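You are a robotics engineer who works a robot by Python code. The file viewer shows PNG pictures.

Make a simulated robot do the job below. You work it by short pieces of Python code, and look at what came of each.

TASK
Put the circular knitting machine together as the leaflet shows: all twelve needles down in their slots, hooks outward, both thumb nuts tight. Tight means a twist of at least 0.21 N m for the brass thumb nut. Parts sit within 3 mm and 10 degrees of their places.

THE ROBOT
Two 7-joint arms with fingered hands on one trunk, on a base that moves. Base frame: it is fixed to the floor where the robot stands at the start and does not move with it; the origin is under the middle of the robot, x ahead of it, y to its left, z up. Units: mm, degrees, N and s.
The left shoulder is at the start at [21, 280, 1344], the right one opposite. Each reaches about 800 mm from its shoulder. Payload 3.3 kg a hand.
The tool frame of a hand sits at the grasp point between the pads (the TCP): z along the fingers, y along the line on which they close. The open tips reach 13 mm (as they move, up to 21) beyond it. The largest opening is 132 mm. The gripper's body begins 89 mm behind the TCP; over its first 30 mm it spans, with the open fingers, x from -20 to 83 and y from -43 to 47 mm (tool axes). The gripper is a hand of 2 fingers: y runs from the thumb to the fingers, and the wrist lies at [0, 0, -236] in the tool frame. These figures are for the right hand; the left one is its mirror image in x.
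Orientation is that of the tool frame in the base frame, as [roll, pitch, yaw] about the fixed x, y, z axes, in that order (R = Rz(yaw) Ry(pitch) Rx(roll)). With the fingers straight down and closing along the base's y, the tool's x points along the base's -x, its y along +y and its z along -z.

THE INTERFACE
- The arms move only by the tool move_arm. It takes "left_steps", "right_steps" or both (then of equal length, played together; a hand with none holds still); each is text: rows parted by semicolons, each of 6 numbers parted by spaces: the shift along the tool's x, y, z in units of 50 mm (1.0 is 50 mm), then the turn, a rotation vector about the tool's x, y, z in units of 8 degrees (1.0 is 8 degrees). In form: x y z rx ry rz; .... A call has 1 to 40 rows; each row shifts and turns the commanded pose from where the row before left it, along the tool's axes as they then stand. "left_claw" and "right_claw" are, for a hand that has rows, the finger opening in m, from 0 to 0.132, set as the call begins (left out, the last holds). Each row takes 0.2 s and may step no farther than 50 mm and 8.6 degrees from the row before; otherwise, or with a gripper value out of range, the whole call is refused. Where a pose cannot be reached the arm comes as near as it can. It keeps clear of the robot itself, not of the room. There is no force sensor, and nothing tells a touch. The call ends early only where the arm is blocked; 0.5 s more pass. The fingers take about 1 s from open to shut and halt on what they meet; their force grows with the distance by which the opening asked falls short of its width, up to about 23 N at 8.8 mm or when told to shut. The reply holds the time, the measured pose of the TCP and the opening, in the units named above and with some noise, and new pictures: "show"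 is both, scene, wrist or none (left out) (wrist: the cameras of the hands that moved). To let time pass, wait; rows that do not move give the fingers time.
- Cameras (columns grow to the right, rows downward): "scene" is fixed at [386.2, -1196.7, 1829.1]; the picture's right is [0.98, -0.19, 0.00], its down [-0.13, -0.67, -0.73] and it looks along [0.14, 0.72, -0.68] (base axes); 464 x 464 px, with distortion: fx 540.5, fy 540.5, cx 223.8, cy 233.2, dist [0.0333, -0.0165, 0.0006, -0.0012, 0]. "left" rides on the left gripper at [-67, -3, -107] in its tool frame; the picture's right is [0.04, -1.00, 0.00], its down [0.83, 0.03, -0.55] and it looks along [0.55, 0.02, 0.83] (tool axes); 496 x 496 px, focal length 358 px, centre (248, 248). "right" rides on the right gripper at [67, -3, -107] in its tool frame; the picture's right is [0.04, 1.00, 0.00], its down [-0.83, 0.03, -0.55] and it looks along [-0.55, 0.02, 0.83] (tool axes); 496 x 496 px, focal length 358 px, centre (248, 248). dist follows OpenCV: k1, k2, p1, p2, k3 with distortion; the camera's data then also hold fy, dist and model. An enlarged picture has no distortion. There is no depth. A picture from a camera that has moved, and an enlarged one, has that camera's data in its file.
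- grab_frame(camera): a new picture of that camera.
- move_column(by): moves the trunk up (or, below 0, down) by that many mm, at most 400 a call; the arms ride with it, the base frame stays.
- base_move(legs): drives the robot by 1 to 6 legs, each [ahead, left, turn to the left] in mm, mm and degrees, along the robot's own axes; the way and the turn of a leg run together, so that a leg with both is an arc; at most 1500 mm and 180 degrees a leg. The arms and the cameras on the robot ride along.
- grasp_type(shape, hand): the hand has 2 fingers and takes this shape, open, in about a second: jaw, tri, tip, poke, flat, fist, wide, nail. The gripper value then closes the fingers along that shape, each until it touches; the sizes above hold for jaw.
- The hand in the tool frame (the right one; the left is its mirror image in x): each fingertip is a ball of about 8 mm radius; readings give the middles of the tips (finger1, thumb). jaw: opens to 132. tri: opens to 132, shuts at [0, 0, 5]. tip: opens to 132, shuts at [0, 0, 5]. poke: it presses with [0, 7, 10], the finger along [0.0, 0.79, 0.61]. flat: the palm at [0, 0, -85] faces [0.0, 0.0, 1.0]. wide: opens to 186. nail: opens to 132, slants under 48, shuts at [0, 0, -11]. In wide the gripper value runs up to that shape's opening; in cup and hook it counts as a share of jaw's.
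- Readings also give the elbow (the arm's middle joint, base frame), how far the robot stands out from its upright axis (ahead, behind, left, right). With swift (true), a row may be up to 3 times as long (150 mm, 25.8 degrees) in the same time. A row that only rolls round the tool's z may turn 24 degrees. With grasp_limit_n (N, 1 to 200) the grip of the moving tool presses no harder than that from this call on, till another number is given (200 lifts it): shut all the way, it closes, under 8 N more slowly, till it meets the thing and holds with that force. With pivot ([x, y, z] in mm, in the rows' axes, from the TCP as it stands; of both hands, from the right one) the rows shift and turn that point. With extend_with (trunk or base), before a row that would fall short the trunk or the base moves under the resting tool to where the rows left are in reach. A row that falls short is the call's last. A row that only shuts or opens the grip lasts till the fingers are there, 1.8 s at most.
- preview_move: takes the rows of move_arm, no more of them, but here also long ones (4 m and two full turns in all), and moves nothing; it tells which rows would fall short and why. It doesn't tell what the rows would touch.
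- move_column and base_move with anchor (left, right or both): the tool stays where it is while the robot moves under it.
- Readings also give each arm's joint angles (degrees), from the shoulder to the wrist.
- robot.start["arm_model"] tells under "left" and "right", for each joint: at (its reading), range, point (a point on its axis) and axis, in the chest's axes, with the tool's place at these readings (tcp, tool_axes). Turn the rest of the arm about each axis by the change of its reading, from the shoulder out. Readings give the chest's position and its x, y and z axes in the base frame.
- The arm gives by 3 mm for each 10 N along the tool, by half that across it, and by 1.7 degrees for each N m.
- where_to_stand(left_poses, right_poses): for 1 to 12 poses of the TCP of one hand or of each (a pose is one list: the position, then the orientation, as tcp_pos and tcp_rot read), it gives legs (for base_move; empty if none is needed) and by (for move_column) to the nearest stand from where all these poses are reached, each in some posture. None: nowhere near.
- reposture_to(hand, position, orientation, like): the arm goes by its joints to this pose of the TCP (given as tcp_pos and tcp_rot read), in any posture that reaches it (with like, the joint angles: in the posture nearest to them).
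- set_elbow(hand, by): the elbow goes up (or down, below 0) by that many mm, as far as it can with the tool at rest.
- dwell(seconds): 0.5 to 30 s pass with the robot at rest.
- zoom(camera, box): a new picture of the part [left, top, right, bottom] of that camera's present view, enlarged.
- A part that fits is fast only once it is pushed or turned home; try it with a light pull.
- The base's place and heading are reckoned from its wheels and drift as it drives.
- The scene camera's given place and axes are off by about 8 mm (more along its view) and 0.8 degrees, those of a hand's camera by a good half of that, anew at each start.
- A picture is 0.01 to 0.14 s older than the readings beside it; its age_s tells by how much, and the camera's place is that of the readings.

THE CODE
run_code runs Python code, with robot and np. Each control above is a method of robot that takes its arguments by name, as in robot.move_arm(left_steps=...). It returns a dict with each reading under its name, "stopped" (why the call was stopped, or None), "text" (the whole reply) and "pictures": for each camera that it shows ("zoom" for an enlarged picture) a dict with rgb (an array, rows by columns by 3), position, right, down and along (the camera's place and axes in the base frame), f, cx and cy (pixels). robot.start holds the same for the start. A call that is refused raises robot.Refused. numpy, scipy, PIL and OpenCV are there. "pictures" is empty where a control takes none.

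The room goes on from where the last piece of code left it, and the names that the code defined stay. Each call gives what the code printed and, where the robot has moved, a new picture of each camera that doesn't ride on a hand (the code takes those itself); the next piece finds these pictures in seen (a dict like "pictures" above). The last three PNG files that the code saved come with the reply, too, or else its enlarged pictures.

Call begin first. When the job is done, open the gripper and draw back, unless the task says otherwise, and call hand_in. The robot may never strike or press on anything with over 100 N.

Request:
begin()

```text
The code runs in /workdir/runs/start0.
clock: 0.0
left_tcp_pos: [283.8, 0.6, 1152.6]
left_tcp_rot: [179.9, 0.0, 180.0]
left_opening: 132.1
left_shape: jaw
left_fingertips: [[0.0, 73.8, 5.0], [-0.2, -75.4, 5.0]]
left_joint angles: [118.4, -8.1, -93.1, 98.7, -78.1, 26.3, -71.1]
left_elbow: [271.7, 211.3, 1475.2]
right_tcp_pos: [186.2, -593.3, 1096.2]
right_tcp_rot: [179.9, 0.0, 180.0]
right_opening: 132.2
right_shape: jaw
right_fingertips: [[-0.5, 74.4, 5.1], [0.4, -74.2, 5.7]]
right_joint angles: [119.7, 20.5, 95.5, 111.0, 64.6, 19.8, 45.3]
right_elbow: [249.8, -410.5, 1469.7]
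trunk travel left (down, up): [-625.0, 136.0]
robot x, y, heading: [-1.0, -1.4, 0.1]
stands out: [375.0, 280.0, 336.0, 679.0]
chest position: [4.5, -2.8, 1343.3]
chest axes: [[1.0, 0.0, -0.0063], [0.0, 1.0, 0.0023], [0.0063, -0.0023, 1.0]]
at 0 s; pictures: scene
```

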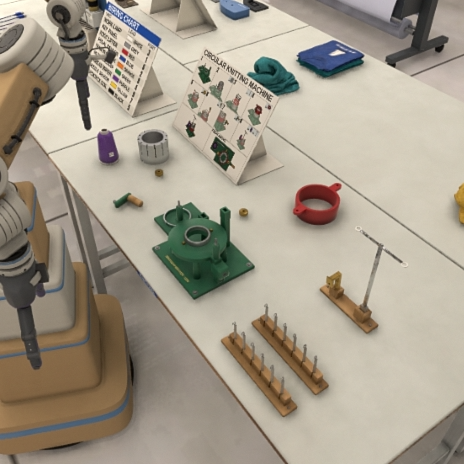

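```python
import json
from PIL import Image
print({k:(v if k not in('pictures',) else list(v.keys())) for k,v in robot.start.items() if k!='text'})
def save(p,name):
    Image.fromarray(p['rgb']).save(name)
r=robot.zoom(camera='scene',box=[165,40,295,190]); z=r['pictures']['zoom']; print(z['rgb'].shape,{k:v for k,v in z.items() if k!='rgb'}); save(z,'z1.png')
r=robot.zoom(camera='scene',box=[140,185,270,310]); save(r['pictures']['zoom'],'z2.png')
r=robot.zoom(camera='scene',box=[80,110,190,220]); save(r['pictures']['zoom'],'z3.png')
```

```text
{'stopped': None, 'clock': 0.0, 'left_tcp_pos': [283.8, 0.6, 1152.6], 'left_tcp_rot': [179.9, 0.0, 180.0], 'left_opening': 132.1, 'left_shape': 'jaw', 'left_fingertips': [[0.0, 73.8, 5.0], [-0.2, -75.4, 5.0]], 'left_joint angles': [118.4, -8.1, -93.1, 98.7, -78.1, 26.3, -71.1], 'left_elbow': [271.7, 211.3, 1475.2], 'right_tcp_pos': [186.2, -593.3, 1096.2], 'right_tcp_rot': [179.9, 0.0, 180.0], 'right_opening': 132.2, 'right_shape': 'jaw', 'right_fingertips': [[-0.5, 74.4, 5.1], [0.4, -74.2, 5.7]], 'right_joint angles': [119.7, 20.5, 95.5, 111.0, 64.6, 19.8, 45.3], 'right_elbow': [249.8, -410.5, 1469.7], 'trunk travel left (down, up)': [-625.0, 136.0], 'robot x, y, heading': [-1.0, -1.4, 0.1], 'stands out': [375.0, 280.0, 336.0, 679.0], 'chest position': [4.5, -2.8, 1343.3], 'chest axes': [[1.0, 0.0, -0.0063], [0.0, 1.0, 0.0023], [0.0063, -0.0023, 1.0]], 'pictures': ['scene', 'right', 'left'], 'arm_model': {'left': {'at': [118.41, -8.12, -93.07, 98.74, -78.1, 26.28, -71.06], 'range': [[-66.0, 170.0], [-23.0, 147.0], [-147.0, 147.0], [2.0, 144.0], [-84.0, 84.0], [-115.0, 115.0], [-172.0, 172.0]], 'point': [[15.9, 217.2, 0.5], [15.9, 283.3, 0.3], [91.8, 271.0, 41.7], [266.2, 214.5, 135.2], [244.7, 17.0, 111.7], [274.9, 6.6, 48.5], [275.4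, 6.3, -6.4]], 'axis': [[0.0, -1.0, 0.0023], [-0.4785, 0.002, 0.8781], [-0.8693, 0.1402, -0.4741], [0.4845, 0.051, -0.8733], [-0.8442, 0.2889, -0.4515], [0.3243, 0.946, -0.001], [-0.0089, 0.0041, 1.0]], 'slides': [False, False, False, False, False, False, False], 'tcp': [277.0, 5.6, -187.8], 'tool_axes': [[-1.0, -0.0004, -0.0089], [-0.0004, 1.0, -0.0041], [0.0089, -0.0041, -1.0]]}, 'right': {'at': [119.75, 20.5, 95.49, 111.0, 64.59, 19.77, 45.34], 'range': [[-66.0, 170.0], [-23.0, 147.0], [-147.0, 147.0], [2.0, 144.0], [-84.0, 84.0], [-115.0, 115.0], [-172.0, 172.0]], 'point': [[15.9, -211.1, 1.4], [15.9, -277.1, 1.6], [86.8, -307.7, 42.5], [245.0, -405.2, 130.7], [159.3, -571.6, 60.2], [176.8, -588.7, -6.3], [177.3, -588.9, -61.3]], 'axis': [[0.0, -1.0, 0.0023], [0.4989, -0.002, -0.8667], [0.8118, -0.3492, 0.4681], [0.5256, 0.0877, -0.8462], [0.6667, -0.6603, 0.3457], [0.7029, 0.7113, 0.0031], [0.0079, -0.0034, -1.0]], 'slides': [False, False, False, False, False, False, False], 'tcp': [178.7, -589.5, -242.6], 'tool_axes': [[-1.0, -0.0001, -0.0079], [-0.0001, 1.0, -0.0034], [0.0079, -0.0034, -1.0]]}}}
(464, 464, 3) {'position': array([  386.2, -1196.7,  1829.1]), 'right': array([ 0.9816, -0.1908,  0.    ]), 'down': array([-0.1307, -0.6721, -0.7288]), 'along': array([ 0.1391,  0.7154, -0.6847]), 'f': 1678.1, 'cx': 212.7, 'cy': 597.9, 'age_s': 0.021}
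at 0 s; pictures: z1.png, z2.png, z3.png
```

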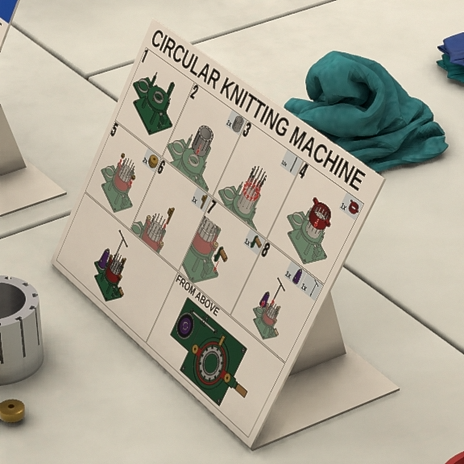

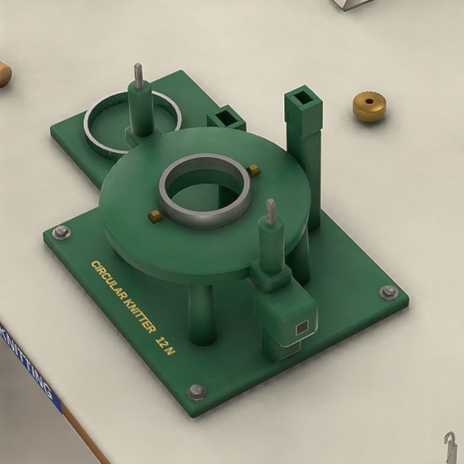

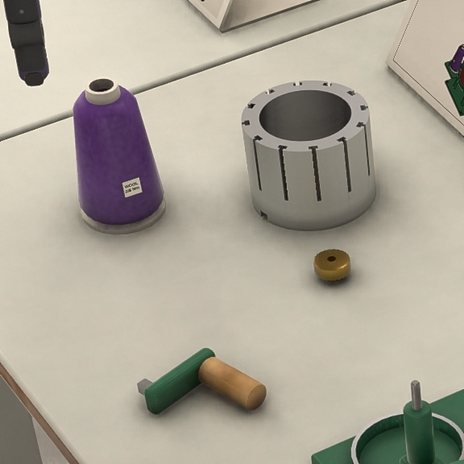

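```python
r=robot.zoom(camera='scene',box=[210,295,340,425]); save(r['pictures']['zoom'],'z1.png')
r=robot.zoom(camera='scene',box=[280,170,420,340]); save(r['pictures']['zoom'],'z2.png')
a=np.hstack([robot.start['pictures']['left']['rgb'],robot.start['pictures']['right']['rgb']]); Image.fromarray(a).save('z3.png')
for k,p in robot.start['pictures'].items(): print(k,{a:b for a,b in p.items() if a!='rgb'})
```

```text
scene {'position': array([  386.2, -1196.7,  1829.1]), 'right': array([ 0.9816, -0.1908,  0.    ]), 'down': array([-0.1307, -0.6721, -0.7288]), 'along': array([ 0.1391,  0.7154, -0.6847]), 'f': 540.5, 'cx': 223.8, 'cy': 233.2, 'fy': 540.5, 'dist': array([ 0.0333, -0.0165,  0.0006, -0.0012,  0.    ]), 'model': 'radial', 'age_s': 0.021}
right {'position': array([ 120.9, -595.4, 1201.4]), 'right': array([-0.0413,  0.9992,  0.0013]), 'down': array([0.8329, 0.0337, 0.5525]), 'along': array([ 0.552 ,  0.0239, -0.8335]), 'f': 358.3, 'cx': 248.0, 'cy': 248.0, 'age_s': 0.036}
left {'position': array([ 351.2,   -2.1, 1259.8]), 'right': array([-3.940e-02, -9.992e-01, -3.000e-04]), 'down': array([-0.832 ,  0.0326,  0.5538]), 'along': array([-0.5533,  0.0221, -0.8327]), 'f': 358.3, 'cx': 248.0, 'cy': 248.0, 'age_s': 0.027}
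at 0 s; pictures: z1.png, z2.png, z3.png
```

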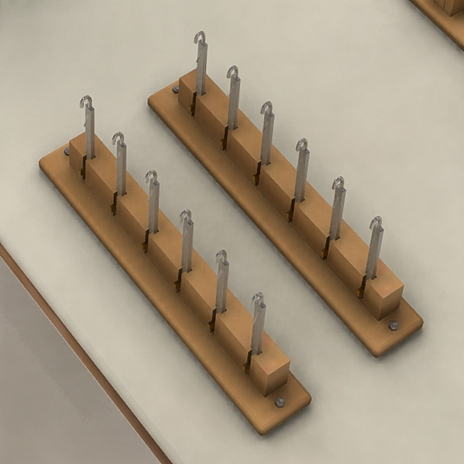

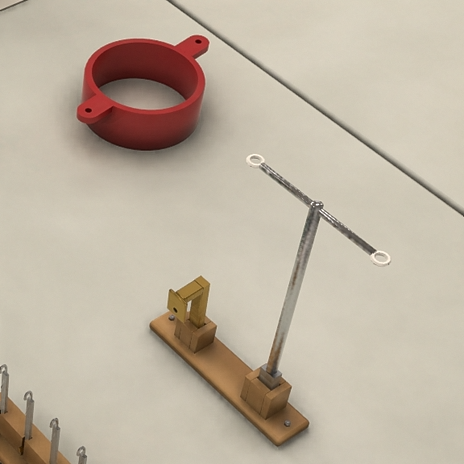

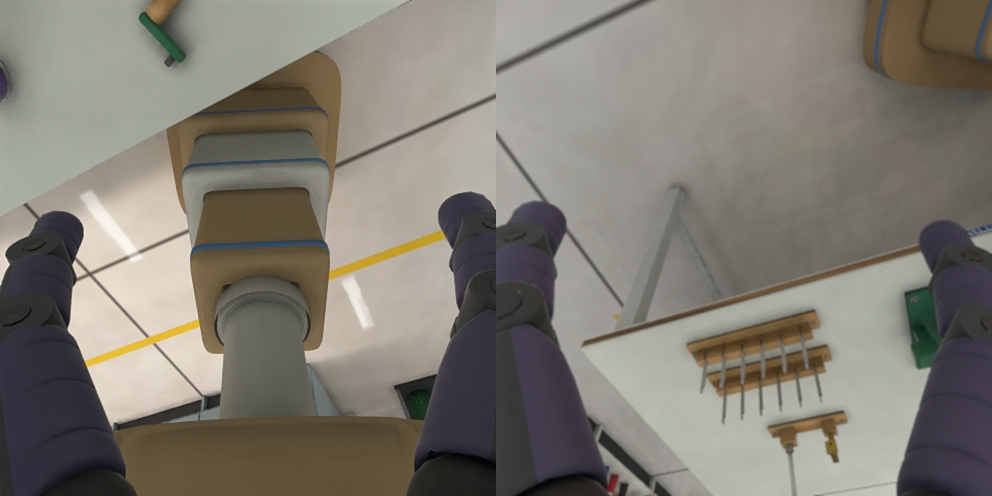

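```python
import cv2, time
from scipy.spatial.transform import Rotation as Rot
from PIL import ImageDraw
np.set_printoptions(precision=2,suppress=True,linewidth=160)
def ray(p,u,v):
    if 'dist' in p:
        K=np.array([[p['f'],0,p['cx']],[0,p.get('fy',p['f']),p['cy']],[0,0,1.]])
        x,y=cv2.undistortPoints(np.array([[[u,v]]],float),K,np.array(p['dist']))[0,0]
    else: x,y=(u-p['cx'])/p['f'],(v-p['cy'])/p['f']
    d=x*np.array(p['right'])+y*np.array(p['down'])+np.array(p['along'])
    return np.array(p['position'],float),d/np.linalg.norm(d)
def onz(p,u,v,z):
    o,d=ray(p,u,v); return o+d*(z-o[2])/d[2]
def proj(p,X):
    X=np.atleast_2d(X)-p['position']; z=X@p['along']; x=X@p['right']/z; y=X@p['down']/z
    if 'dist' in p:
        k1,k2,p1,p2,k3=p['dist']; r2=x*x+y*y; s=1+k1*r2+k2*r2*r2
        x,y=x*s+2*p1*x*y+p2*(r2+2*x*x),y*s+p1*(r2+2*y*y)+2*p2*x*y
    return np.c_[x*p['f']+p['cx'],y*p['f']+p['cy']]
def tri(obs):
    A=np.zeros((3,3));b=np.zeros(3);rs=[]
    for p,u,v in obs:
        o,d=ray(p,u,v);M=np.eye(3)-np.outer(d,d);A+=M;b+=M@o;rs.append((o,M))
    X=np.linalg.solve(A,b); return X,np.array([np.linalg.norm(M@(X-o)) for o,M in rs])
S0=robot.start['pictures']['scene'];R0=robot.start['pictures']['right'];L0=robot.start['pictures']['left']
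print('crank',tri([(S0,115,202),(L0,168,62)]))
print('rack',tri([(S0,285,415),(R0,687-496,345)]))
print('rack',tri([(S0,221,341),(R0,815-496,311)]))
for n,uv in dict(base=(198,255),cyl=(153,157),cone=(108,160),nut1=(159,173),nut2=(243,212),ring=(317,212),crank=(128,201),mast=(364,315),feed=(333,290),r1a=(230,340),r1b=(288,408),r2a=(260,322),r2b=(320,388),leafL=(174,125),leafR=(236,185),edge1=(60,170),edge2=(280,460)).items():
    print(n,onz(S0,*uv,850))
```

```text
crank (array([303.44,  95.41, 781.25]), array([0.35, 0.35]))
rack (array([ 616.46, -670.23,  774.62]), array([6.03, 6.03]))
rack (array([ 521.95, -461.18,  776.55]), array([2.98, 2.98]))
base [ 505.48 -240.47  850.  ]
cyl [435.22 207.82 850.  ]
cone [297.75 217.97 850.  ]
nut1 [444.78 122.13 850.  ]
nut2 [653.47 -99.9  850.  ]
ring [ 853.92 -138.88  850.  ]
crank [345.28   8.08 850.  ]
mast [ 846.35 -501.12  850.  ]
feed [ 802.33 -416.71  850.  ]
r1a [ 533.46 -510.53  850.  ]
r1b [ 613.33 -689.5   850.  ]
r2a [ 609.41 -475.62  850.  ]
r2b [ 688.97 -659.52  850.  ]
leafL [522.41 378.72 850.  ]
leafR [659.4   21.46 850.  ]
edge1 [154.6  193.02 850.  ]
edge2 [ 570.68 -785.39  850.  ]
at 0 s; pictures: none, as the robot has not moved
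```

```python
for n,uv in dict(base=(198,255),cyl=(153,157),cone=(108,160),nut1=(159,173),nut2=(243,212),ring=(317,212),crank=(128,201),mast=(364,315),feed=(333,290),r1a=(230,340),r1b=(288,408),r2a=(260,322),r2b=(320,388),leafL=(174,125),leafR=(236,185),edge1=(60,170),edge2=(280,460),b1=(152,250),b2=(194,297),b3=(255,267)).items():
    print(n,onz(S0,*uv,770))
r=robot.zoom(camera='scene',box=[0,100,230,464]); save(r['pictures']['zoom'],'z1.png')
print(r['text'])
```

```text
base [ 515.22 -162.34  770.  ]
cyl [439.22 322.58 770.  ]
cone [290.52 333.56 770.  ]
nut1 [449.57 229.89 770.  ]
nut2 [675.31 -10.28 770.  ]
ring [892.13 -52.44 770.  ]
crank [341.94 106.51 770.  ]
mast [ 883.95 -444.29  770.  ]
feed [ 836.33 -352.98  770.  ]
r1a [ 545.49 -454.46  770.  ]
r1b [ 631.89 -648.05  770.  ]
r2a [ 627.65 -416.71  770.  ]
r2b [ 713.71 -615.63  770.  ]
leafL [533.53 507.45 770.  ]
leafR [681.72 120.99 770.  ]
edge1 [135.68 306.57 770.  ]
edge2 [ 585.75 -751.78  770.  ]
b1 [ 393.38 -118.84  770.  ]
b2 [ 481.89 -308.02  770.  ]
b3 [ 658.26 -236.07  770.  ]
1.28 times; it has an f, cx and cy of its own
at 0 s; pictures: z1.png
```

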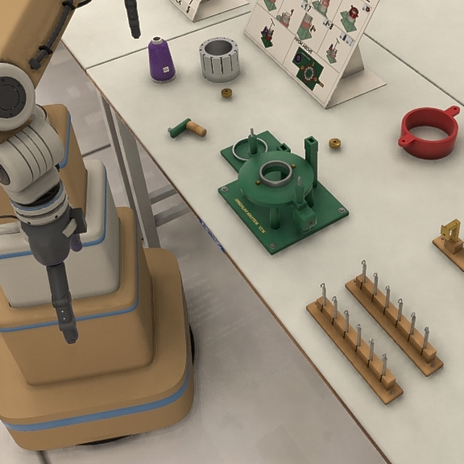

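```python
def eul2R(e): return Rot.from_euler('xyz',e,degrees=True).as_matrix()
def R2eul(R): return Rot.from_matrix(R).as_euler('xyz',degrees=True)
def Rz(a): return Rot.from_euler('z',a,degrees=True).as_matrix()
def Ry(a): return Rot.from_euler('y',a,degrees=True).as_matrix()
def Rx(a): return Rot.from_euler('x',a,degrees=True).as_matrix()
ST=dict(robot.start)
def upd(r):
    global ST
    for k,v in r.items():
        if k not in('pictures','text'): ST[k]=v
    return r
def pose(h): return np.array(ST[h+'_tcp_pos'],float),eul2R(ST[h+'_tcp_rot'])
def rows_between(p0,Ra,p1,Rb,step=40,astep=7.5,n=None):
    rv=Rot.from_matrix(Ra.T@Rb).as_rotvec()
    if n is None: n=max(1,int(np.ceil(max(np.linalg.norm(p1-p0)/step,np.degrees(np.linalg.norm(rv))/astep)-1e-9)))
    out=[];R=Ra.copy();dR=Rot.from_rotvec(rv/n).as_matrix()
    for i in range(n):
        s=R.T@(p1-p0)/n
        out.append(np.r_[s/50,np.degrees(rv/n)/8]);R=R@dR
    return out
def fmt(rows): return '; '.join(' '.join('%.5f'%x for x in r) for r in rows)
def status(h):
    return f"{h} t={ST['clock']:.1f} pos={ST[h+'_tcp_pos']} rot={ST[h+'_tcp_rot']} open={ST[h+'_opening']} j={ST[h+'_joint angles']} stop={ST.get('stopped')}"
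def down(h,az,tilt=0):
    # fingers down, camera looks toward azimuth az; tilt>0 swings the fingers toward az
    R=eul2R([180,0,180]) if h=='right' else eul2R([180,0,0])
    return Rz(az)@Ry(-tilt)@R
def prev(h,p,R):
    p0,Ra=pose(h); r=robot.preview_move(**{h+'_steps':fmt(rows_between(p0,Ra,np.array(p,float),R))}); return r['text']
Rl=down('left',23,26); print(Rl,R2eul(Rl))
pl=np.array([321,205,1100])+Rl@np.array([67,3,107.]); print(pl)
print(prev('left',pl,Rl))
print(robot.where_to_stand(left_poses=[list(pl)+list(R2eul(Rl))])['text'])
```

```text
[[ 0.83  0.39  0.4 ]
 [ 0.35 -0.92  0.17]
 [ 0.44  0.   -0.9 ]] [180. -26.  23.]
[ 420.78  244.1  1033.2 ]
left hand would fall short: row 16, 17, 18, 19, 20, 21, 22 (row 16: joint 7 at its end (1 is at the shoulder); short by 14.0 mm and 7.0 degrees; another posture of the arm reaches the last pose; with extend_with the robot looks for a place from which the rows are in reach)
left fingertips at the last pose, as now bent (base frame): [[451.0, 178.0, 1029.0], [393.0, 315.0, 1028.0]]
legs: []
by: 0.0
at 0 s; pictures: scene
```

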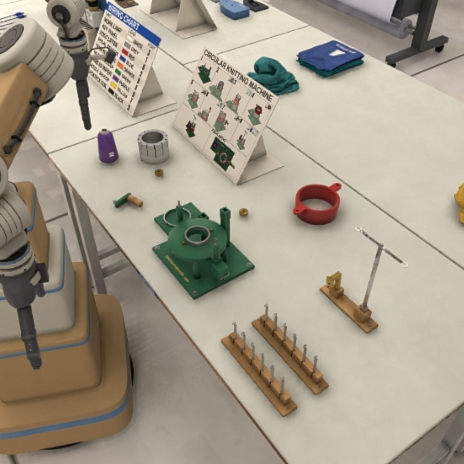

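```python
def plan(h,wps,step=40,astep=7.5,start=None):
    p,R=start if start is not None else pose(h); rows=[]
    for w in wps:
        p1=np.array(w[0],float) if w[0] is not None else p; R1=w[1] if w[1] is not None else R
        rows+=rows_between(p,R,p1,R1,w[2] if len(w)>2 else step,astep); p,R=p1,R1
    return rows,p,R
def go(h,wps,claw=None,step=40,astep=7.5,check=True,quiet=False,**kw):
    rows,p,R=plan(h,wps,step,astep)
    if check and len(rows)<=40:
        t=robot.preview_move(**{h+'_steps':fmt(rows)})['text']
        if 'fall short' in t: print('NOT MOVED:',t); return None
    for i in range(0,len(rows),40):
        a={h+'_steps':fmt(rows[i:i+40])}
        if claw is not None: a[h+'_claw']=claw
        r=upd(robot.move_arm(**a,**kw))
        if r['stopped']: print('STOPPED',r['stopped']); break
    pm,Rm=pose(h)
    if not quiet: print(status(h),'err',pm-p,np.degrees(Rot.from_matrix(Rm@R.T).as_rotvec()))
    return r
def grab(c):
    r=upd(robot.grab_frame(camera=c)); return r['pictures'][c]
def zoom(c,box):
    r=upd(robot.zoom(camera=c,box=[int(round(b)) for b in box])); return r['pictures']['zoom']
def show(ps,name,scale=1):
    if not isinstance(ps,list): ps=[ps]
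    ims=[p['rgb'] if isinstance(p,dict) else p for p in ps]
    H=max(i.shape[0] for i in ims)
    a=np.hstack([np.pad(i,((0,H-i.shape[0]),(0,0),(0,0))) for i in ims])
    if scale!=1: a=cv2.resize(a,None,fx=scale,fy=scale,interpolation=cv2.INTER_CUBIC)
    Image.fromarray(a).save(name)
p0,_=pose('left')
r=go('left',[([330,120,1130],down('left',-80)),([370,200,1100],down('left',10))])
r=go('left',[(pl,Rl)])
L1=grab('left'); show(L1,'a.png',2)
```

```text
left t=6.3 pos=[367.4, 202.2, 1099.3] rot=[179.7, 0.3, 9.9] open=132.1 j=[117.3, 25.0, -114.3, 109.9, -70.0, 18.9, 92.9] stop=None err [-2.6  2.2 -0.7] [-0.35  0.24 -0.1 ]
left t=7.7 pos=[421.9, 243.3, 1033.8] rot=[-179.9, -26.1, 22.9] open=132.1 j=[107.9, 20.7, -122.7, 117.6, -71.4, -20.4, 117.8] stop=None err [ 1.12 -0.8   0.6 ] [ 0.12 -0.06 -0.06]
at 8 s; pictures: scene, a.png
```

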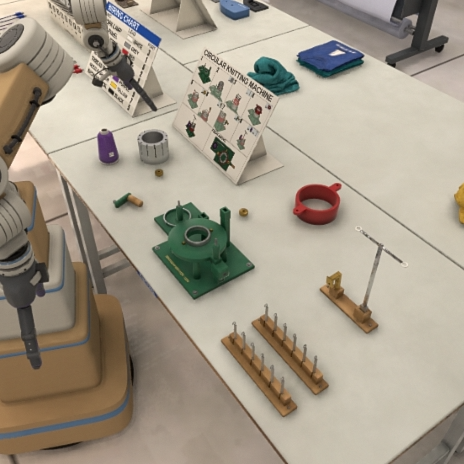

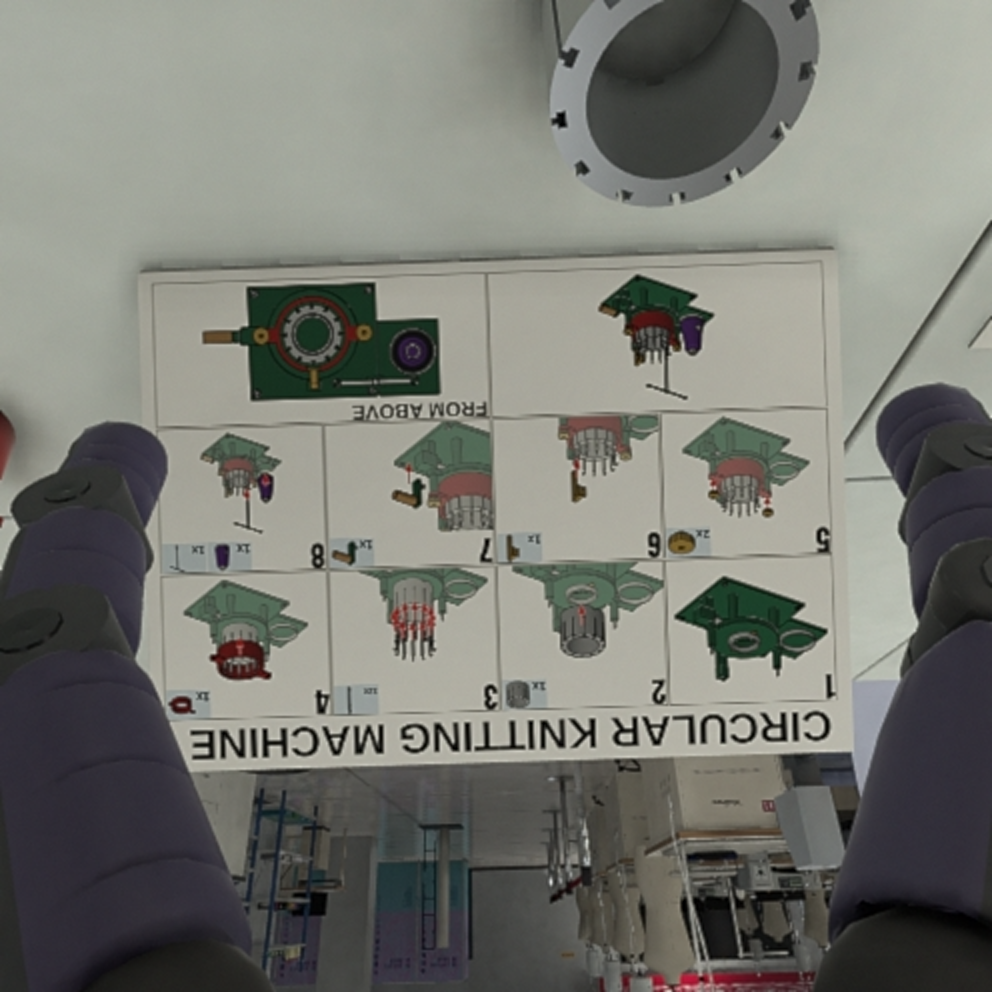

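```python
def flip(p): return p['rgb'][::-1,::-1]
xs=[(332,420),(247,335),(163,251),(78,166)]
top=[zoom('left',[a,274,b,362]) for a,b in xs]
bot=[zoom('left',[a,202,b,290]) for a,b in xs]
Image.fromarray(np.vstack([np.hstack([flip(top[0]),flip(top[1])]),np.hstack([flip(top[2]),flip(top[3])])])).save('a.png')
Image.fromarray(np.vstack([np.hstack([flip(bot[0]),flip(bot[1])]),np.hstack([flip(bot[2]),flip(bot[3])])])).save('b.png')
show([flip(zoom('left',[285,125,370,210])),flip(zoom('left',[98,105,228,235]))],'c.png',1.5)
```

```text
at 8 s; pictures: a.png, b.png, c.png
```

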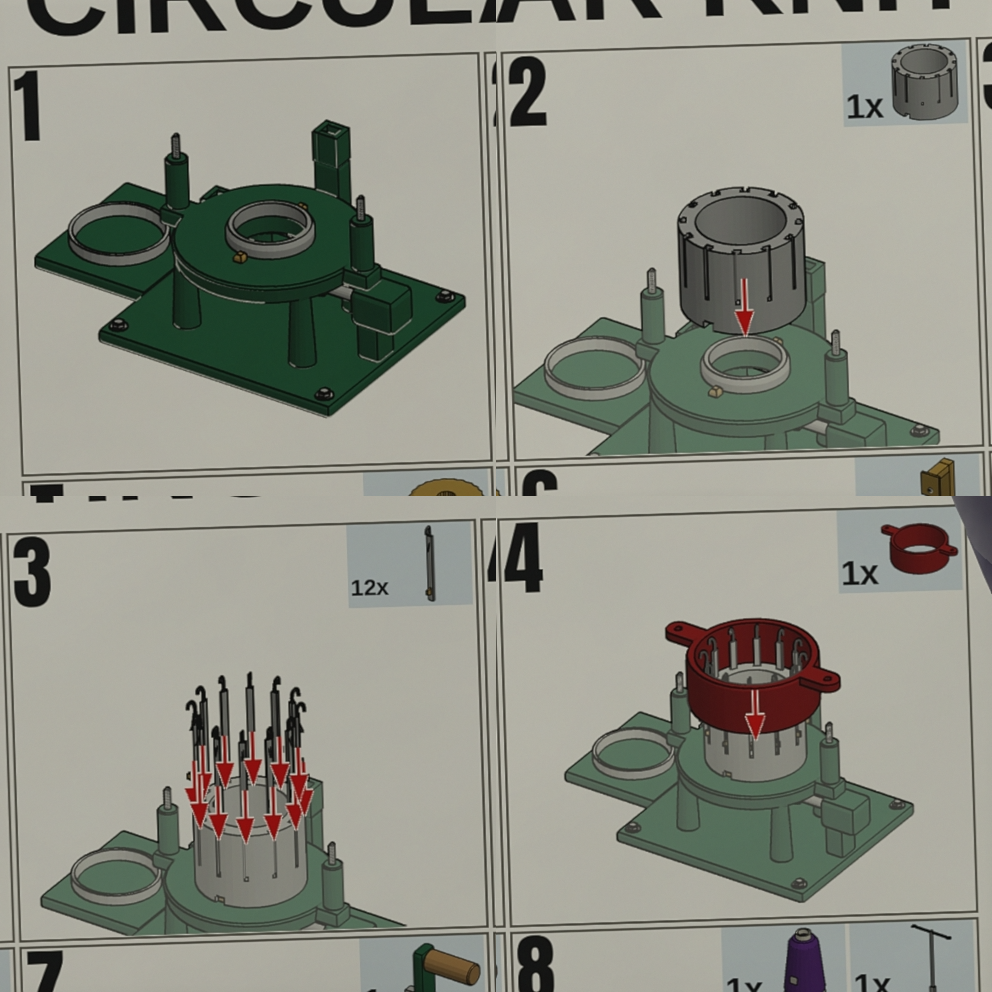

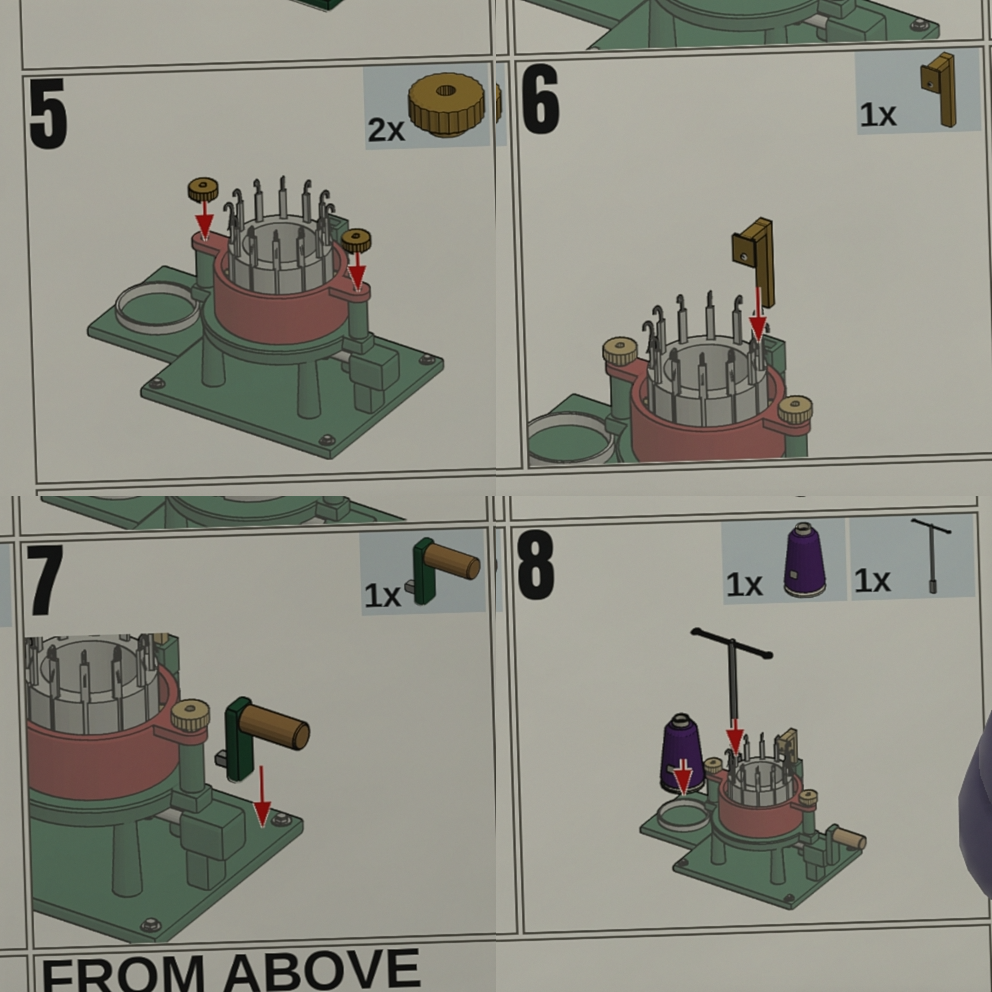

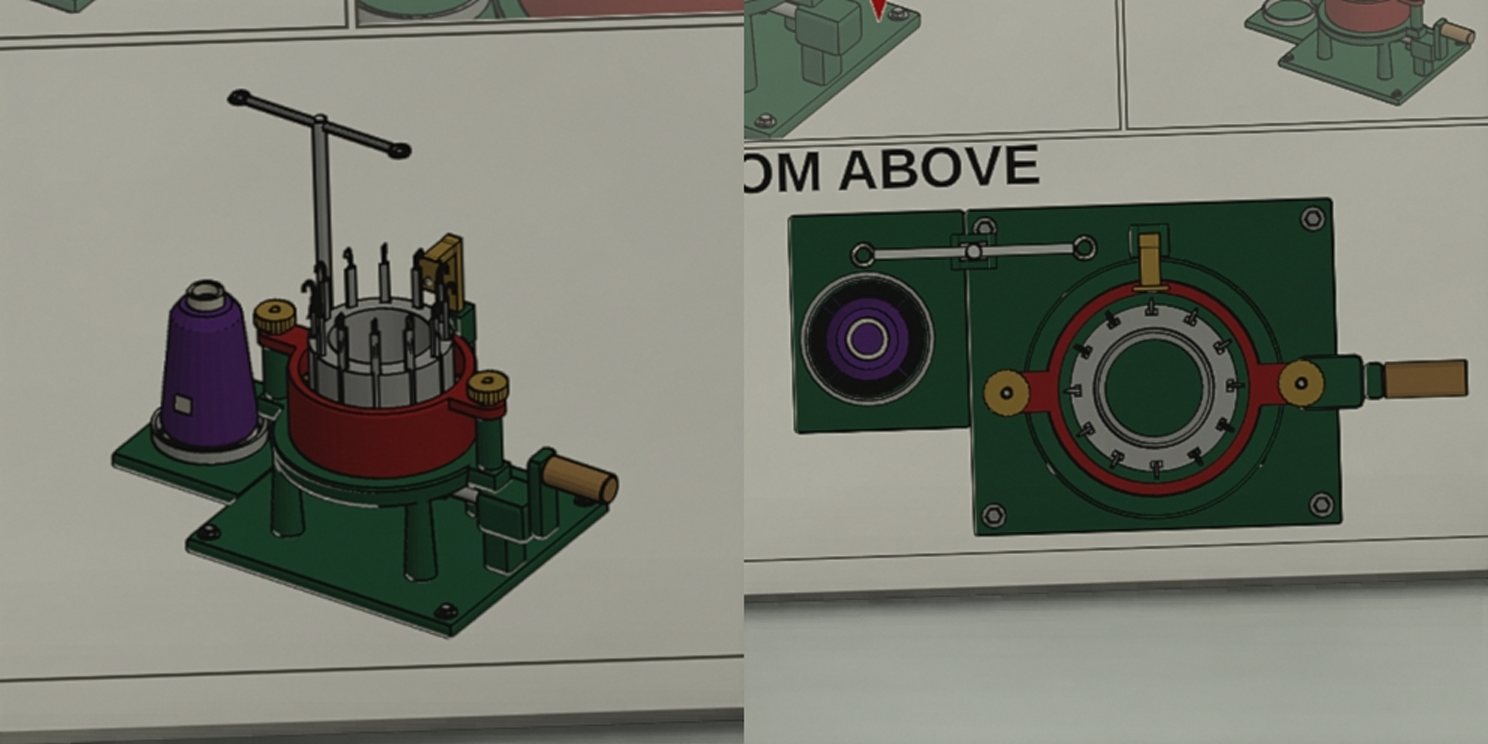

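```python
def P6(p,R): return [float(x) for x in list(p)+list(R2eul(R))]
for n,h,p in [('ring','right',[880,-65,820]),('ring','left',[880,-65,820]),('mast','right',[884,-444,850]),('feed','right',[836,-353,830]),('needle','right',[713,-615,850]),('mach','right',[505,-170,900]),('mach','left',[505,-170,900]),('cyl','left',[439,322,820]),('nut2','right',[675,-10,780])]:
    r=robot.where_to_stand(**{h+'_poses':[P6(p,down(h,23))]}); print(n,h,r['text'].replace('\n',' | '))
pp=[];
for i in range(8):
    r=robot.dwell(seconds=0.5); pp.append(r['left_tcp_pos']+r['left_tcp_rot']+r['right_tcp_pos']+r['robot x, y, heading']+r['chest position'])
print(np.array(pp)); print(r['text'])
```

```text
ring right legs: [[150.0, 0.0, 0.0], [0.0, 0.0, 60.0]] | by: -300.0
ring left legs: [[300.0, -450.0, 0.0], [0.0, 0.0, -30.0]] | by: -200.0
mast right legs: [[300.0, -300.0, 0.0], [0.0, 0.0, 30.0]] | by: -300.0
feed right legs: [[225.0, -150.0, 0.0], [0.0, 0.0, 30.0]] | by: -300.0
needle right legs: [[225.0, -150.0, 0.0], [0.0, 0.0, 15.0]] | by: -300.0
mach right legs: [[75.0, 0.0, 0.0]] | by: -100.0
mach left legs: [[150.0, -225.0, 0.0]] | by: 0.0
cyl left legs: [[75.0, 0.0, 0.0]] | by: 0.0
nut2 right legs: [[150.0, 0.0, 0.0], [0.0, 0.0, 30.0]] | by: -300.0
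[[ 422.   243.2 1033.7 -179.8  -26.1   22.9  186.2 -593.  1096.    -1.    -1.4    0.1    6.1   -1.4 1342.8]
 [ 422.1  243.2 1033.8 -179.8  -26.1   22.9  186.2 -593.  1095.9   -1.    -1.4    0.1    6.    -1.5 1342.8]
 [ 422.1  243.2 1033.8 -179.8  -26.1   22.9  186.2 -593.  1095.9   -1.    -1.4    0.1    6.    -1.5 1342.8]
 [ 422.1  243.2 1033.8 -179.8  -26.1   22.9  186.2 -593.  1095.9   -1.    -1.4    0.1    6.    -1.5 1342.8]
 [ 422.1  243.2 1033.8 -179.8  -26.1   22.9  186.2 -593.  1095.9   -1.    -1.4    0.1    6.    -1.5 1342.8]
 [ 422.1  243.2 1033.8 -179.8  -26.1   22.9  186.2 -593.  1095.9   -1.    -1.4    0.1    6.    -1.5 1342.8]
 [ 422.1  243.2 1033.8 -179.8  -26.1   22.9  186.2 -593.  1095.9   -1.    -1.4    0.1    6.    -1.5 1342.8]
 [ 422.   243.2 1033.8 -179.8  -26.1   22.9  186.2 -593.  1095.9   -1.    -1.4    0.1    6.    -1.5 1342.8]]
clock: 11.7
left_tcp_pos: [422.0, 243.2, 1033.8]
left_tcp_rot: [-179.8, -26.1, 22.9]
left_opening: 132.1
left_shape: jaw
left_fingertips: [[0.0, 73.8, 5.0], [-0.2, -75.4, 5.0]]
left_joint angles: [107.9, 20.7, -122.7, 117.6, -71.4, -20.4, 117.8]
left_elbow: [292.7, 360.0, 1418.1]
right_tcp_pos: [186.2, -593.0, 1095.9]
right_tcp_rot: [179.9, 0.0, 180.0]
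right_opening: 132.2
right_shape: jaw
right_fingertips: [[-0.5, 74.4, 5.1], [0.4, -74.2, 5.7]]
right_joint angles: [119.6, 20.9, 95.7, 110.6, 64.5, 19.7, 45.4]
right_elbow: [253.7, -410.3, 1470.2]
trunk travel left (down, up): [-625.0, 136.0]
robot x, y, heading: [-1.0, -1.4, 0.1]
stands out: [466.0, 280.0, 426.0, 678.0]
chest position: [6.0, -1.5, 1342.8]
chest axes: [[1.0, 0.0, -0.0065], [0.0, 1.0, 0.0013], [0.0065, -0.0013, 1.0]]
at 12 s; pictures: scene
```

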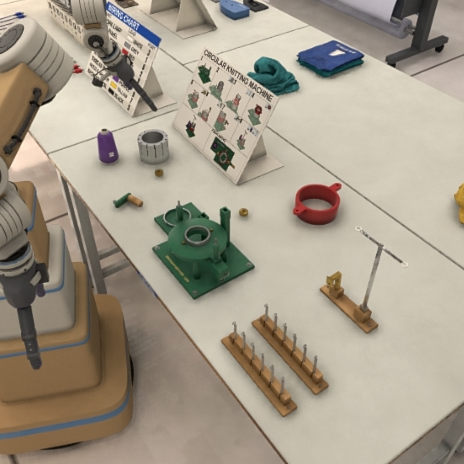

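```python
r=go('left',[([380,200,1090],down('left',10,15))])
r=upd(robot.base_move(legs=[[0,0,23.5]])); print(r['text'])
```

```text
left t=12.9 pos=[380.7, 199.7, 1089.9] rot=[179.9, -15.3, 10.0] open=132.1 j=[117.3, 23.4, -114.7, 122.9, -70.0, -1.1, 106.7] stop=None err [ 0.7 -0.3 -0.1] [-0.04 -0.31 -0.03]
clock: 14.7
left_tcp_pos: [267.5, 335.4, 1090.5]
left_tcp_rot: [-180.0, -15.4, 33.9]
left_opening: 132.1
left_shape: jaw
left_fingertips: [[0.0, 73.8, 5.0], [-0.2, -75.4, 5.0]]
left_joint angles: [117.3, 23.3, -114.6, 122.9, -70.0, -1.1, 106.7]
left_elbow: [103.1, 449.3, 1461.5]
right_tcp_pos: [409.1, -469.9, 1094.5]
right_tcp_rot: [180.0, -0.2, -156.2]
right_opening: 132.2
right_shape: jaw
right_fingertips: [[-0.5, 74.4, 5.1], [0.4, -74.2, 5.7]]
right_joint angles: [119.6, 20.9, 95.7, 110.6, 64.5, 19.8, 45.5]
right_elbow: [395.3, -275.5, 1468.4]
trunk travel left (down, up): [-626.0, 135.0]
robot x, y, heading: [2.2, 2.4, 23.7]
stands out: [406.0, 296.0, 435.0, 679.0]
chest position: [6.4, 0.6, 1342.8]
chest axes: [[0.9149, 0.4036, -0.0063], [-0.4036, 0.9149, 0.0015], [0.0064, 0.0011, 1.0]]
at 15 s; pictures: scene
```

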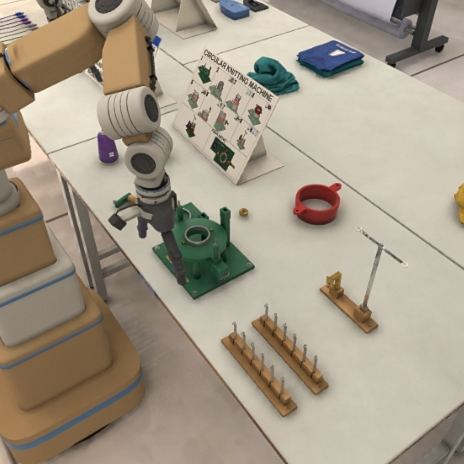

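```python
AM=robot.start['arm_model']
def fk(h,q,pts=False):
    m=AM[h];R=np.eye(3);t=np.zeros(3);P=[]
    for i in range(7):
        a=np.array(m['axis'][i]);a=a/np.linalg.norm(a);p=np.array(m['point'][i]);P.append(R@p+t)
        Ri=Rot.from_rotvec(a*np.radians(q[i]-m['at'][i])).as_matrix()
        t=R@(p-Ri@p)+t;R=R@Ri
    out=(R@np.array(m['tcp'])+t,R@np.array(m['tool_axes']).T)
    return out+(np.array(P),) if pts else out
def chest(): return np.array(ST['chest position']),np.array(ST['chest axes'])
for h in('left','right'):
    c,A=chest();p,R=fk(h,ST[h+'_joint angles']);print(c+A@p,c+A.T@p,ST[h+'_tcp_pos'])
CAMP={'left':np.array([-67,-3,-107.]),'right':np.array([67,-3,-107.])}
# nominal camera in tool frame
CAMR={}
for h,P in (('left',L0),('right',R0)):
    Rt=eul2R(robot.start[h+'_tcp_rot']);Rc=np.c_[P['right'],P['down'],P['along']]
    CAMR[h]=Rt.T@Rc; print(h,CAMR[h],Rt.T@(P['position']-np.array(robot.start[h+'_tcp_pos'])))
def look(h,c,dist,az,el,roll=0):
    # camera looks at c, from dist, heading az, el degrees below level
    R=down(h,az,90-33.5-el); al=R@CAMR[h][:,2]
    R=Rot.from_rotvec(al*np.radians(roll)).as_matrix()@R
    return np.array(c,float)-dist*al-R@CAMP[h],R
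cL=np.array([615,320,860.])
views=[(330,23,45,0),(330,23,45,35),(330,23,45,-35),(330,48,42,-10),(330,0,45,15),(330,23,65,0),(330,23,28,0),(330,40,60,-40),(330,5,60,45),(280,23,50,0)]
for v in views:
    p,R=look('left',cL,*v);print(v,p,R2eul(R))
```

```text
[ 432.05   34.9  1095.42] [ 265.1   336.91 1090.75] [267.5, 335.4, 1090.5]
[ -67.66 -611.94 1099.09] [ 406.   -468.23 1096.59] [409.1, -469.9, 1094.5]
left [[ 0.04  0.83  0.55]
 [-1.    0.03  0.02]
 [-0.   -0.55  0.83]] [ -67.4    -2.51 -107.2 ]
right [[ 0.04 -0.83 -0.55]
 [ 1.    0.03  0.02]
 [ 0.   -0.55  0.83]] [  65.3    -1.92 -105.2 ]
(330, 23, 45, 0) [ 478.45  266.18 1001.39] [180.  -11.5  23. ]
(330, 23, 45, 35) [ 477.94  268.17 1001.64] [-155.73   -5.99   -5.84]
(330, 23, 45, -35) [ 479.71  264.67 1002.01] [156.11  -4.65  51.5 ]
(330, 48, 42, -10) [509.66 207.83 993.61] [172.37 -13.74  56.55]
(330, 0, 45, 15) [ 468.3   324.71 1001.39] [-169.22  -10.63  -12.69]
(330, 23, 65, 0) [ 531.11  288.53 1043.05] [180.    8.5  23. ]
(330, 23, 28, 0) [446.3  252.53 952.31] [180.  -28.5  23. ]
(330, 40, 60, -40) [ 534.04  254.31 1035.11] [161.16   9.9   72.73]
(330, 5, 60, 45) [ 510.37  317.21 1034.86] [-158.59    9.72  -31.93]
(280, 23, 50, 0) [520.35 282.85 975.4 ] [180.   -6.5  23. ]
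at 15 s; pictures: none, as the robot has not moved
```

```python
def grab(c):
    r=upd(robot.grab_frame(camera=c)); p=r['pictures'][c]
    if c!='scene': p['h']=c;p['tp'],p['tR']=pose(c);p['q']=ST[c+'_joint angles']
    return p
def zoom(c,box):
    r=upd(robot.zoom(camera=c,box=[int(round(b)) for b in box])); p=r['pictures']['zoom']
    if c!='scene': p['h']=c;p['tp'],p['tR']=pose(c);p['q']=ST[c+'_joint angles']
    return p
def wait(s=0.5): return upd(robot.dwell(seconds=s))
CL=[]
for v in views:
    p,R=look('left',cL,*v)
    r=go('left',[(p,R)],quiet=True)
    if r is None: continue
    wait(); P=grab('left'); CL.append(P); print(v,P['tp']-p,P['tR'].T@(P['position']-P['tp']),P['q'])
Image.fromarray(np.vstack([np.hstack([P['rgb'] for P in CL[:4]]),np.hstack([P['rgb'] for P in CL[-4:]])])).resize((1488,744)).save('a.png')
```

```text
NOT MOVED: left hand would fall short: row 6 (row 6: the arm would meet the robot's body; short by 17.0 mm and 1.0 degrees; another posture of the arm reaches the last pose; with extend_with the robot looks for a place from which the rows are in reach)
left fingertips at the last pose, as now bent (base frame): [[508.0, 199.0, 996.0], [450.0, 336.0, 996.0]]
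NOT MOVED: left hand would fall short: row 5, 6 (row 5: the arm would meet the robot's body; short by 32.0 mm and 6.0 degrees; no clear posture reaches the last pose from here; it does with the base 0.0 mm ahead and -100.0 to the left; it does with the tool turned by [-1.0, -14.0, -6.0] degrees about the base axes; with extend_with the robot looks for a place from which the rows are in reach)
left fingertips at the last pose, as now bent (base frame): [[475.0, 203.0, 966.0], [483.0, 339.0, 1027.0]]
(330, 23, 45, -35) [-0.11  0.23 -1.41] [ -65.75   -0.48 -107.68] [90.9, 4.0, -113.7, 57.9, -45.1, 9.8, 87.5]
NOT MOVED: left hand would fall short: row 2, 3 (row 2: the arm would meet the robot's body; short by 9.0 mm and 3.0 degrees; no clear posture reaches the last pose from here; it does with the base 0.0 mm ahead and -100.0 to the left; it does with the tool turned by [3.0, -15.0, -1.0] degrees about the base axes; with extend_with the robot looks for a place from which the rows are in reach)
left fingertips at the last pose, as now bent (base frame): [[571.0, 167.0, 999.0], [451.0, 252.0, 980.0]]
(330, 0, 45, 15) [1.   0.29 1.71] [ -66.23   -3.31 -106.9 ] [96.5, -11.4, -133.0, 42.7, -55.5, 21.3, 28.5]
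NOT MOVED: left hand would fall short: row 1, 2, 3, 4, 5, 6 (row 1: the arm would meet the robot's body; short by 8.0 mm and 4.0 degrees; no clear posture reaches the last pose from here; it does with the base 200.0 mm ahead and 0.0 to the left; with extend_with the robot looks for a place from which the rows are in reach)
left fingertips at the last pose, as now bent (base frame): [[559.0, 221.0, 1037.0], [500.0, 358.0, 1037.0]]
(330, 23, 28, 0) [-0.1  -0.13 -0.91] [ -64.81   -1.88 -108.23] [86.9, -5.3, -115.6, 69.1, -57.9, -22.1, 74.4]
NOT MOVED: left hand would fall short: row 9 (row 9: the arm is stretched; short by 14.0 mm and 7.0 degrees; the last pose is in reach with the trunk moved by -100.0 mm; with extend_with the robot looks for a place from which the rows are in reach)
left fingertips at the last pose, as now bent (base frame): [[603.0, 238.0, 1054.0], [465.0, 271.0, 1007.0]]
NOT MOVED: left hand would fall short: row 6, 7, 8, 9 (row 6: the arm would meet the robot's body; short by 6.0 mm and 3.0 degrees; no clear posture reaches the last pose from here; it does with the base 71.0 mm ahead and -71.0 to the left; it does with the tool turned by [6.0, -27.0, -11.0] degrees about the base axes; with extend_with the robot looks for a place from which the rows are in reach)
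left fingertips at the last pose, as now bent (base frame): [[470.0, 264.0, 1004.0], [550.0, 378.0, 1057.0]]
NOT MOVED: left hand would fall short: row 3 (row 3: the arm is stretched; short by 28.0 mm and 7.0 degrees; no clear posture reaches the last pose from here; it does with the base 100.0 mm ahead and 0.0 to the left; it does with the tool turned by [12.0, -28.0, 0.0] degrees about the base axes; with extend_with the robot looks for a place from which the rows are in reach)
left fingertips at the last pose, as now bent (base frame): [[549.0, 216.0, 971.0], [490.0, 353.0, 970.0]]
at 23 s; pictures: scene, a.png
```

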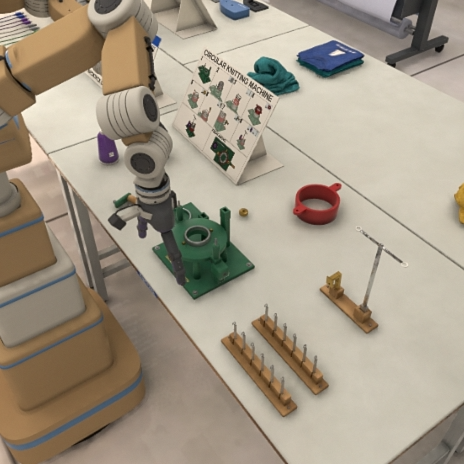

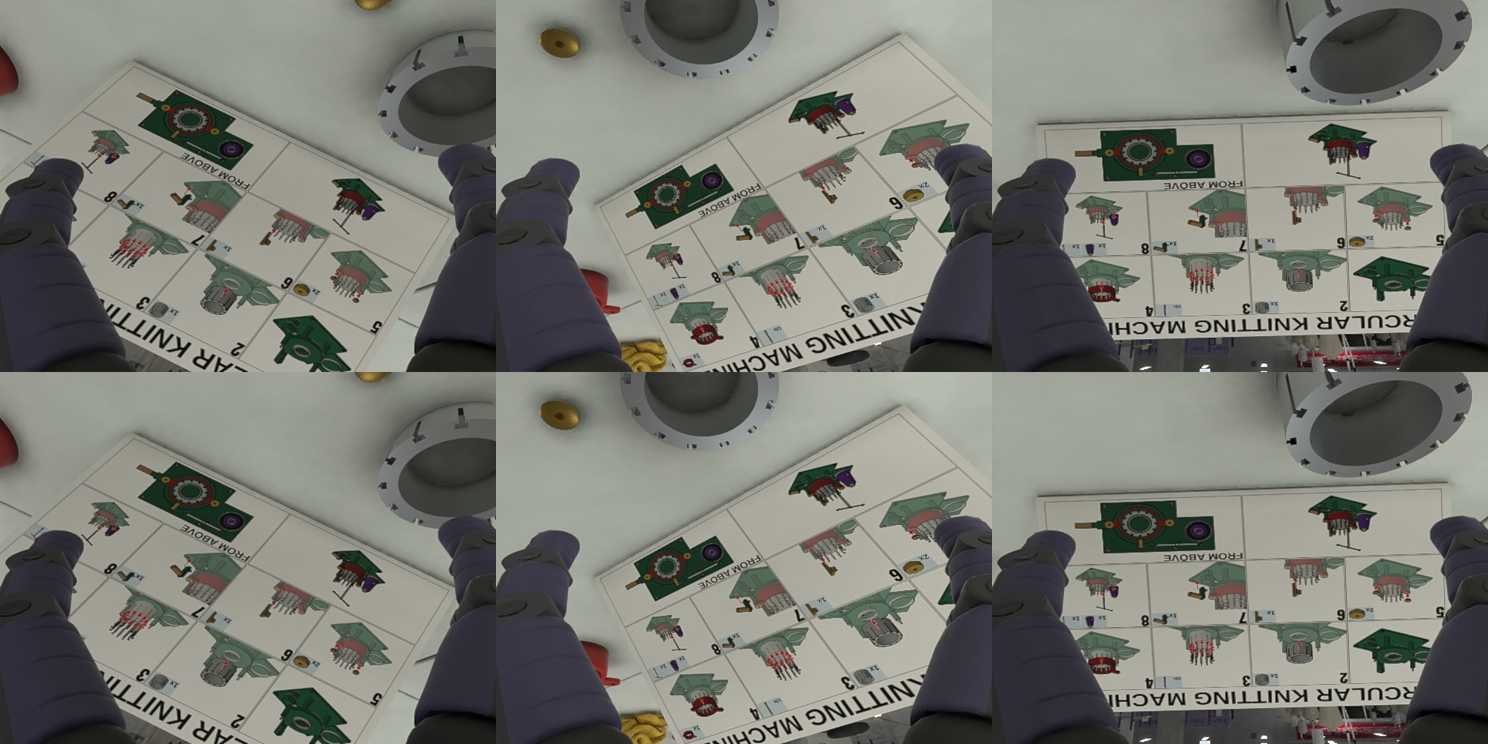

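```python
r=go('left',[([380,300,1060],down('left',10,15))])
r=upd(robot.move_column(by=-150,anchor='both')); print(r['text'])
```

```text
left t=24.7 pos=[377.7, 300.1, 1060.0] rot=[179.6, -15.3, 10.2] open=132.1 j=[102.7, 14.1, -105.6, 90.3, -69.9, -1.4, 63.0] stop=None err [-2.3  0.1  0. ] [-0.33 -0.36  0.1 ]
clock: 27.6
left_tcp_pos: [377.3, 300.4, 1060.5]
left_tcp_rot: [179.7, -14.9, 10.2]
left_opening: 132.1
left_shape: jaw
left_fingertips: [[0.0, 73.8, 5.0], [-0.2, -75.4, 5.0]]
left_joint angles: [121.9, 12.6, -98.6, 84.6, -82.6, 16.9, 59.4]
left_elbow: [127.2, 402.5, 1332.3]
right_tcp_pos: [409.4, -470.2, 1096.8]
right_tcp_rot: [180.0, -0.1, -156.2]
right_opening: 132.2
right_shape: jaw
right_fingertips: [[-0.5, 74.4, 5.1], [0.4, -74.2, 5.7]]
right_joint angles: [140.8, 13.4, 79.7, 100.8, 74.1, 45.4, 54.6]
right_elbow: [335.4, -261.5, 1402.1]
trunk travel left (down, up): [-470.0, 290.0]
robot x, y, heading: [2.2, 2.3, 23.6]
stands out: [499.0, 296.0, 377.0, 679.0]
chest position: [10.8, 2.5, 1189.3]
chest axes: [[0.9149, 0.4024, -0.0304], [-0.4026, 0.9154, 0.0014], [0.0284, 0.0109, 0.9995]]
at 28 s; pictures: scene
```

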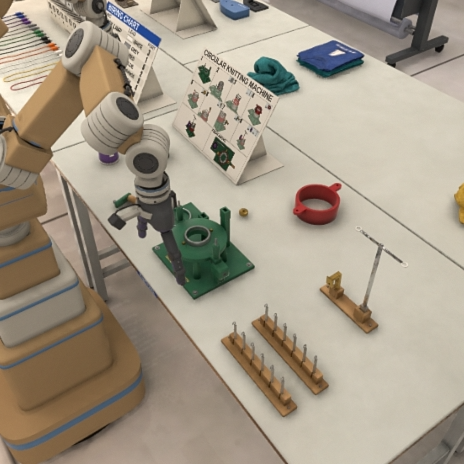

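```python
views=[(370,23,45,0),(370,23,45,35),(370,23,45,-35),(380,45,42,-10),(370,0,45,15),(370,23,58,0),(370,23,28,0),(380,38,52,-45),(380,5,52,45),(400,10,32,-25),(400,35,32,25),(330,20,38,0)]
def trygo(h,p,R):
    rows,_,_=plan(h,[(p,R)])
    t=robot.preview_move(**{h+'_steps':fmt(rows)})['text']
    if 'fall short' in t: print('  skip',t[:130]); return None
    return go(h,[(p,R)],check=False,quiet=True)
for v in views:
    p,R=look('left',cL,*v)
    r=trygo('left',p,R)
    if r is None: continue
    wait(); P=grab('left'); CL.append(P); print(v,P['tp']-p,P['tR'].T@(P['position']-P['tp']),P['q'])
print(len(CL))
```

```text
skip left hand would fall short: row 3 (row 3: the arm would meet the robot's body; short by 8.0 mm and 1.0 degrees; the last pose is i
  skip left hand would fall short: row 3, 4 (row 3: the arm would meet the robot's body; short by 17.0 mm and 5.0 degrees; no clear postu
(370, 23, 45, -35) [ 0.99  1.24 -1.44] [ -66.04   -1.16 -108.62] [113.3, 9.9, -100.3, 72.4, -65.6, 16.5, 96.0]
  skip left hand would fall short: row 3 (row 3: the arm would meet the robot's body; short by 24.0 mm and 6.0 degrees; no clear posture 
(370, 0, 45, 15) [ 0.53 -0.14  1.38] [ -67.18   -2.94 -107.65] [124.7, -4.8, -127.8, 62.3, -64.7, 32.8, 32.4]
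  skip left hand would fall short: row 2, 3, 4, 5, 6 (row 2: the arm would meet the robot's body; short by 10.0 mm and 5.0 degrees; no cl
(370, 23, 28, 0) [-0.34 -0.08 -2.23] [ -64.68   -3.55 -108.49] [117.6, -2.1, -111.6, 94.3, -68.1, -4.5, 95.4]
(380, 38, 52, -45) [ 1.49 -0.07  0.62] [ -67.62   -2.47 -109.15] [114.1, -0.6, -97.3, 55.2, -69.5, 18.6, 114.4]
  skip left hand would fall short: row 5, 6, 7, 8, 9, 10, 11, 12, 13, 14, 15, 16 (row 5: the arm would meet the robot's body; short by 3.
(400, 10, 32, -25) [-1.03 -0.47  0.63] [ -65.93   -4.1  -106.76] [113.4, 28.7, -101.0, 108.4, -60.2, -0.9, 86.9]
  skip left hand would fall short: row 5, 6 (row 5: the arm would meet the robot's body; short by 15.0 mm and 7.0 degrees; no clear postu
(330, 20, 38, 0) [ 2.24  0.32 -1.35] [ -65.56   -2.48 -109.35] [114.6, -6.8, -114.7, 61.8, -68.2, 15.9, 67.2]
9
at 44 s; pictures: scene
```

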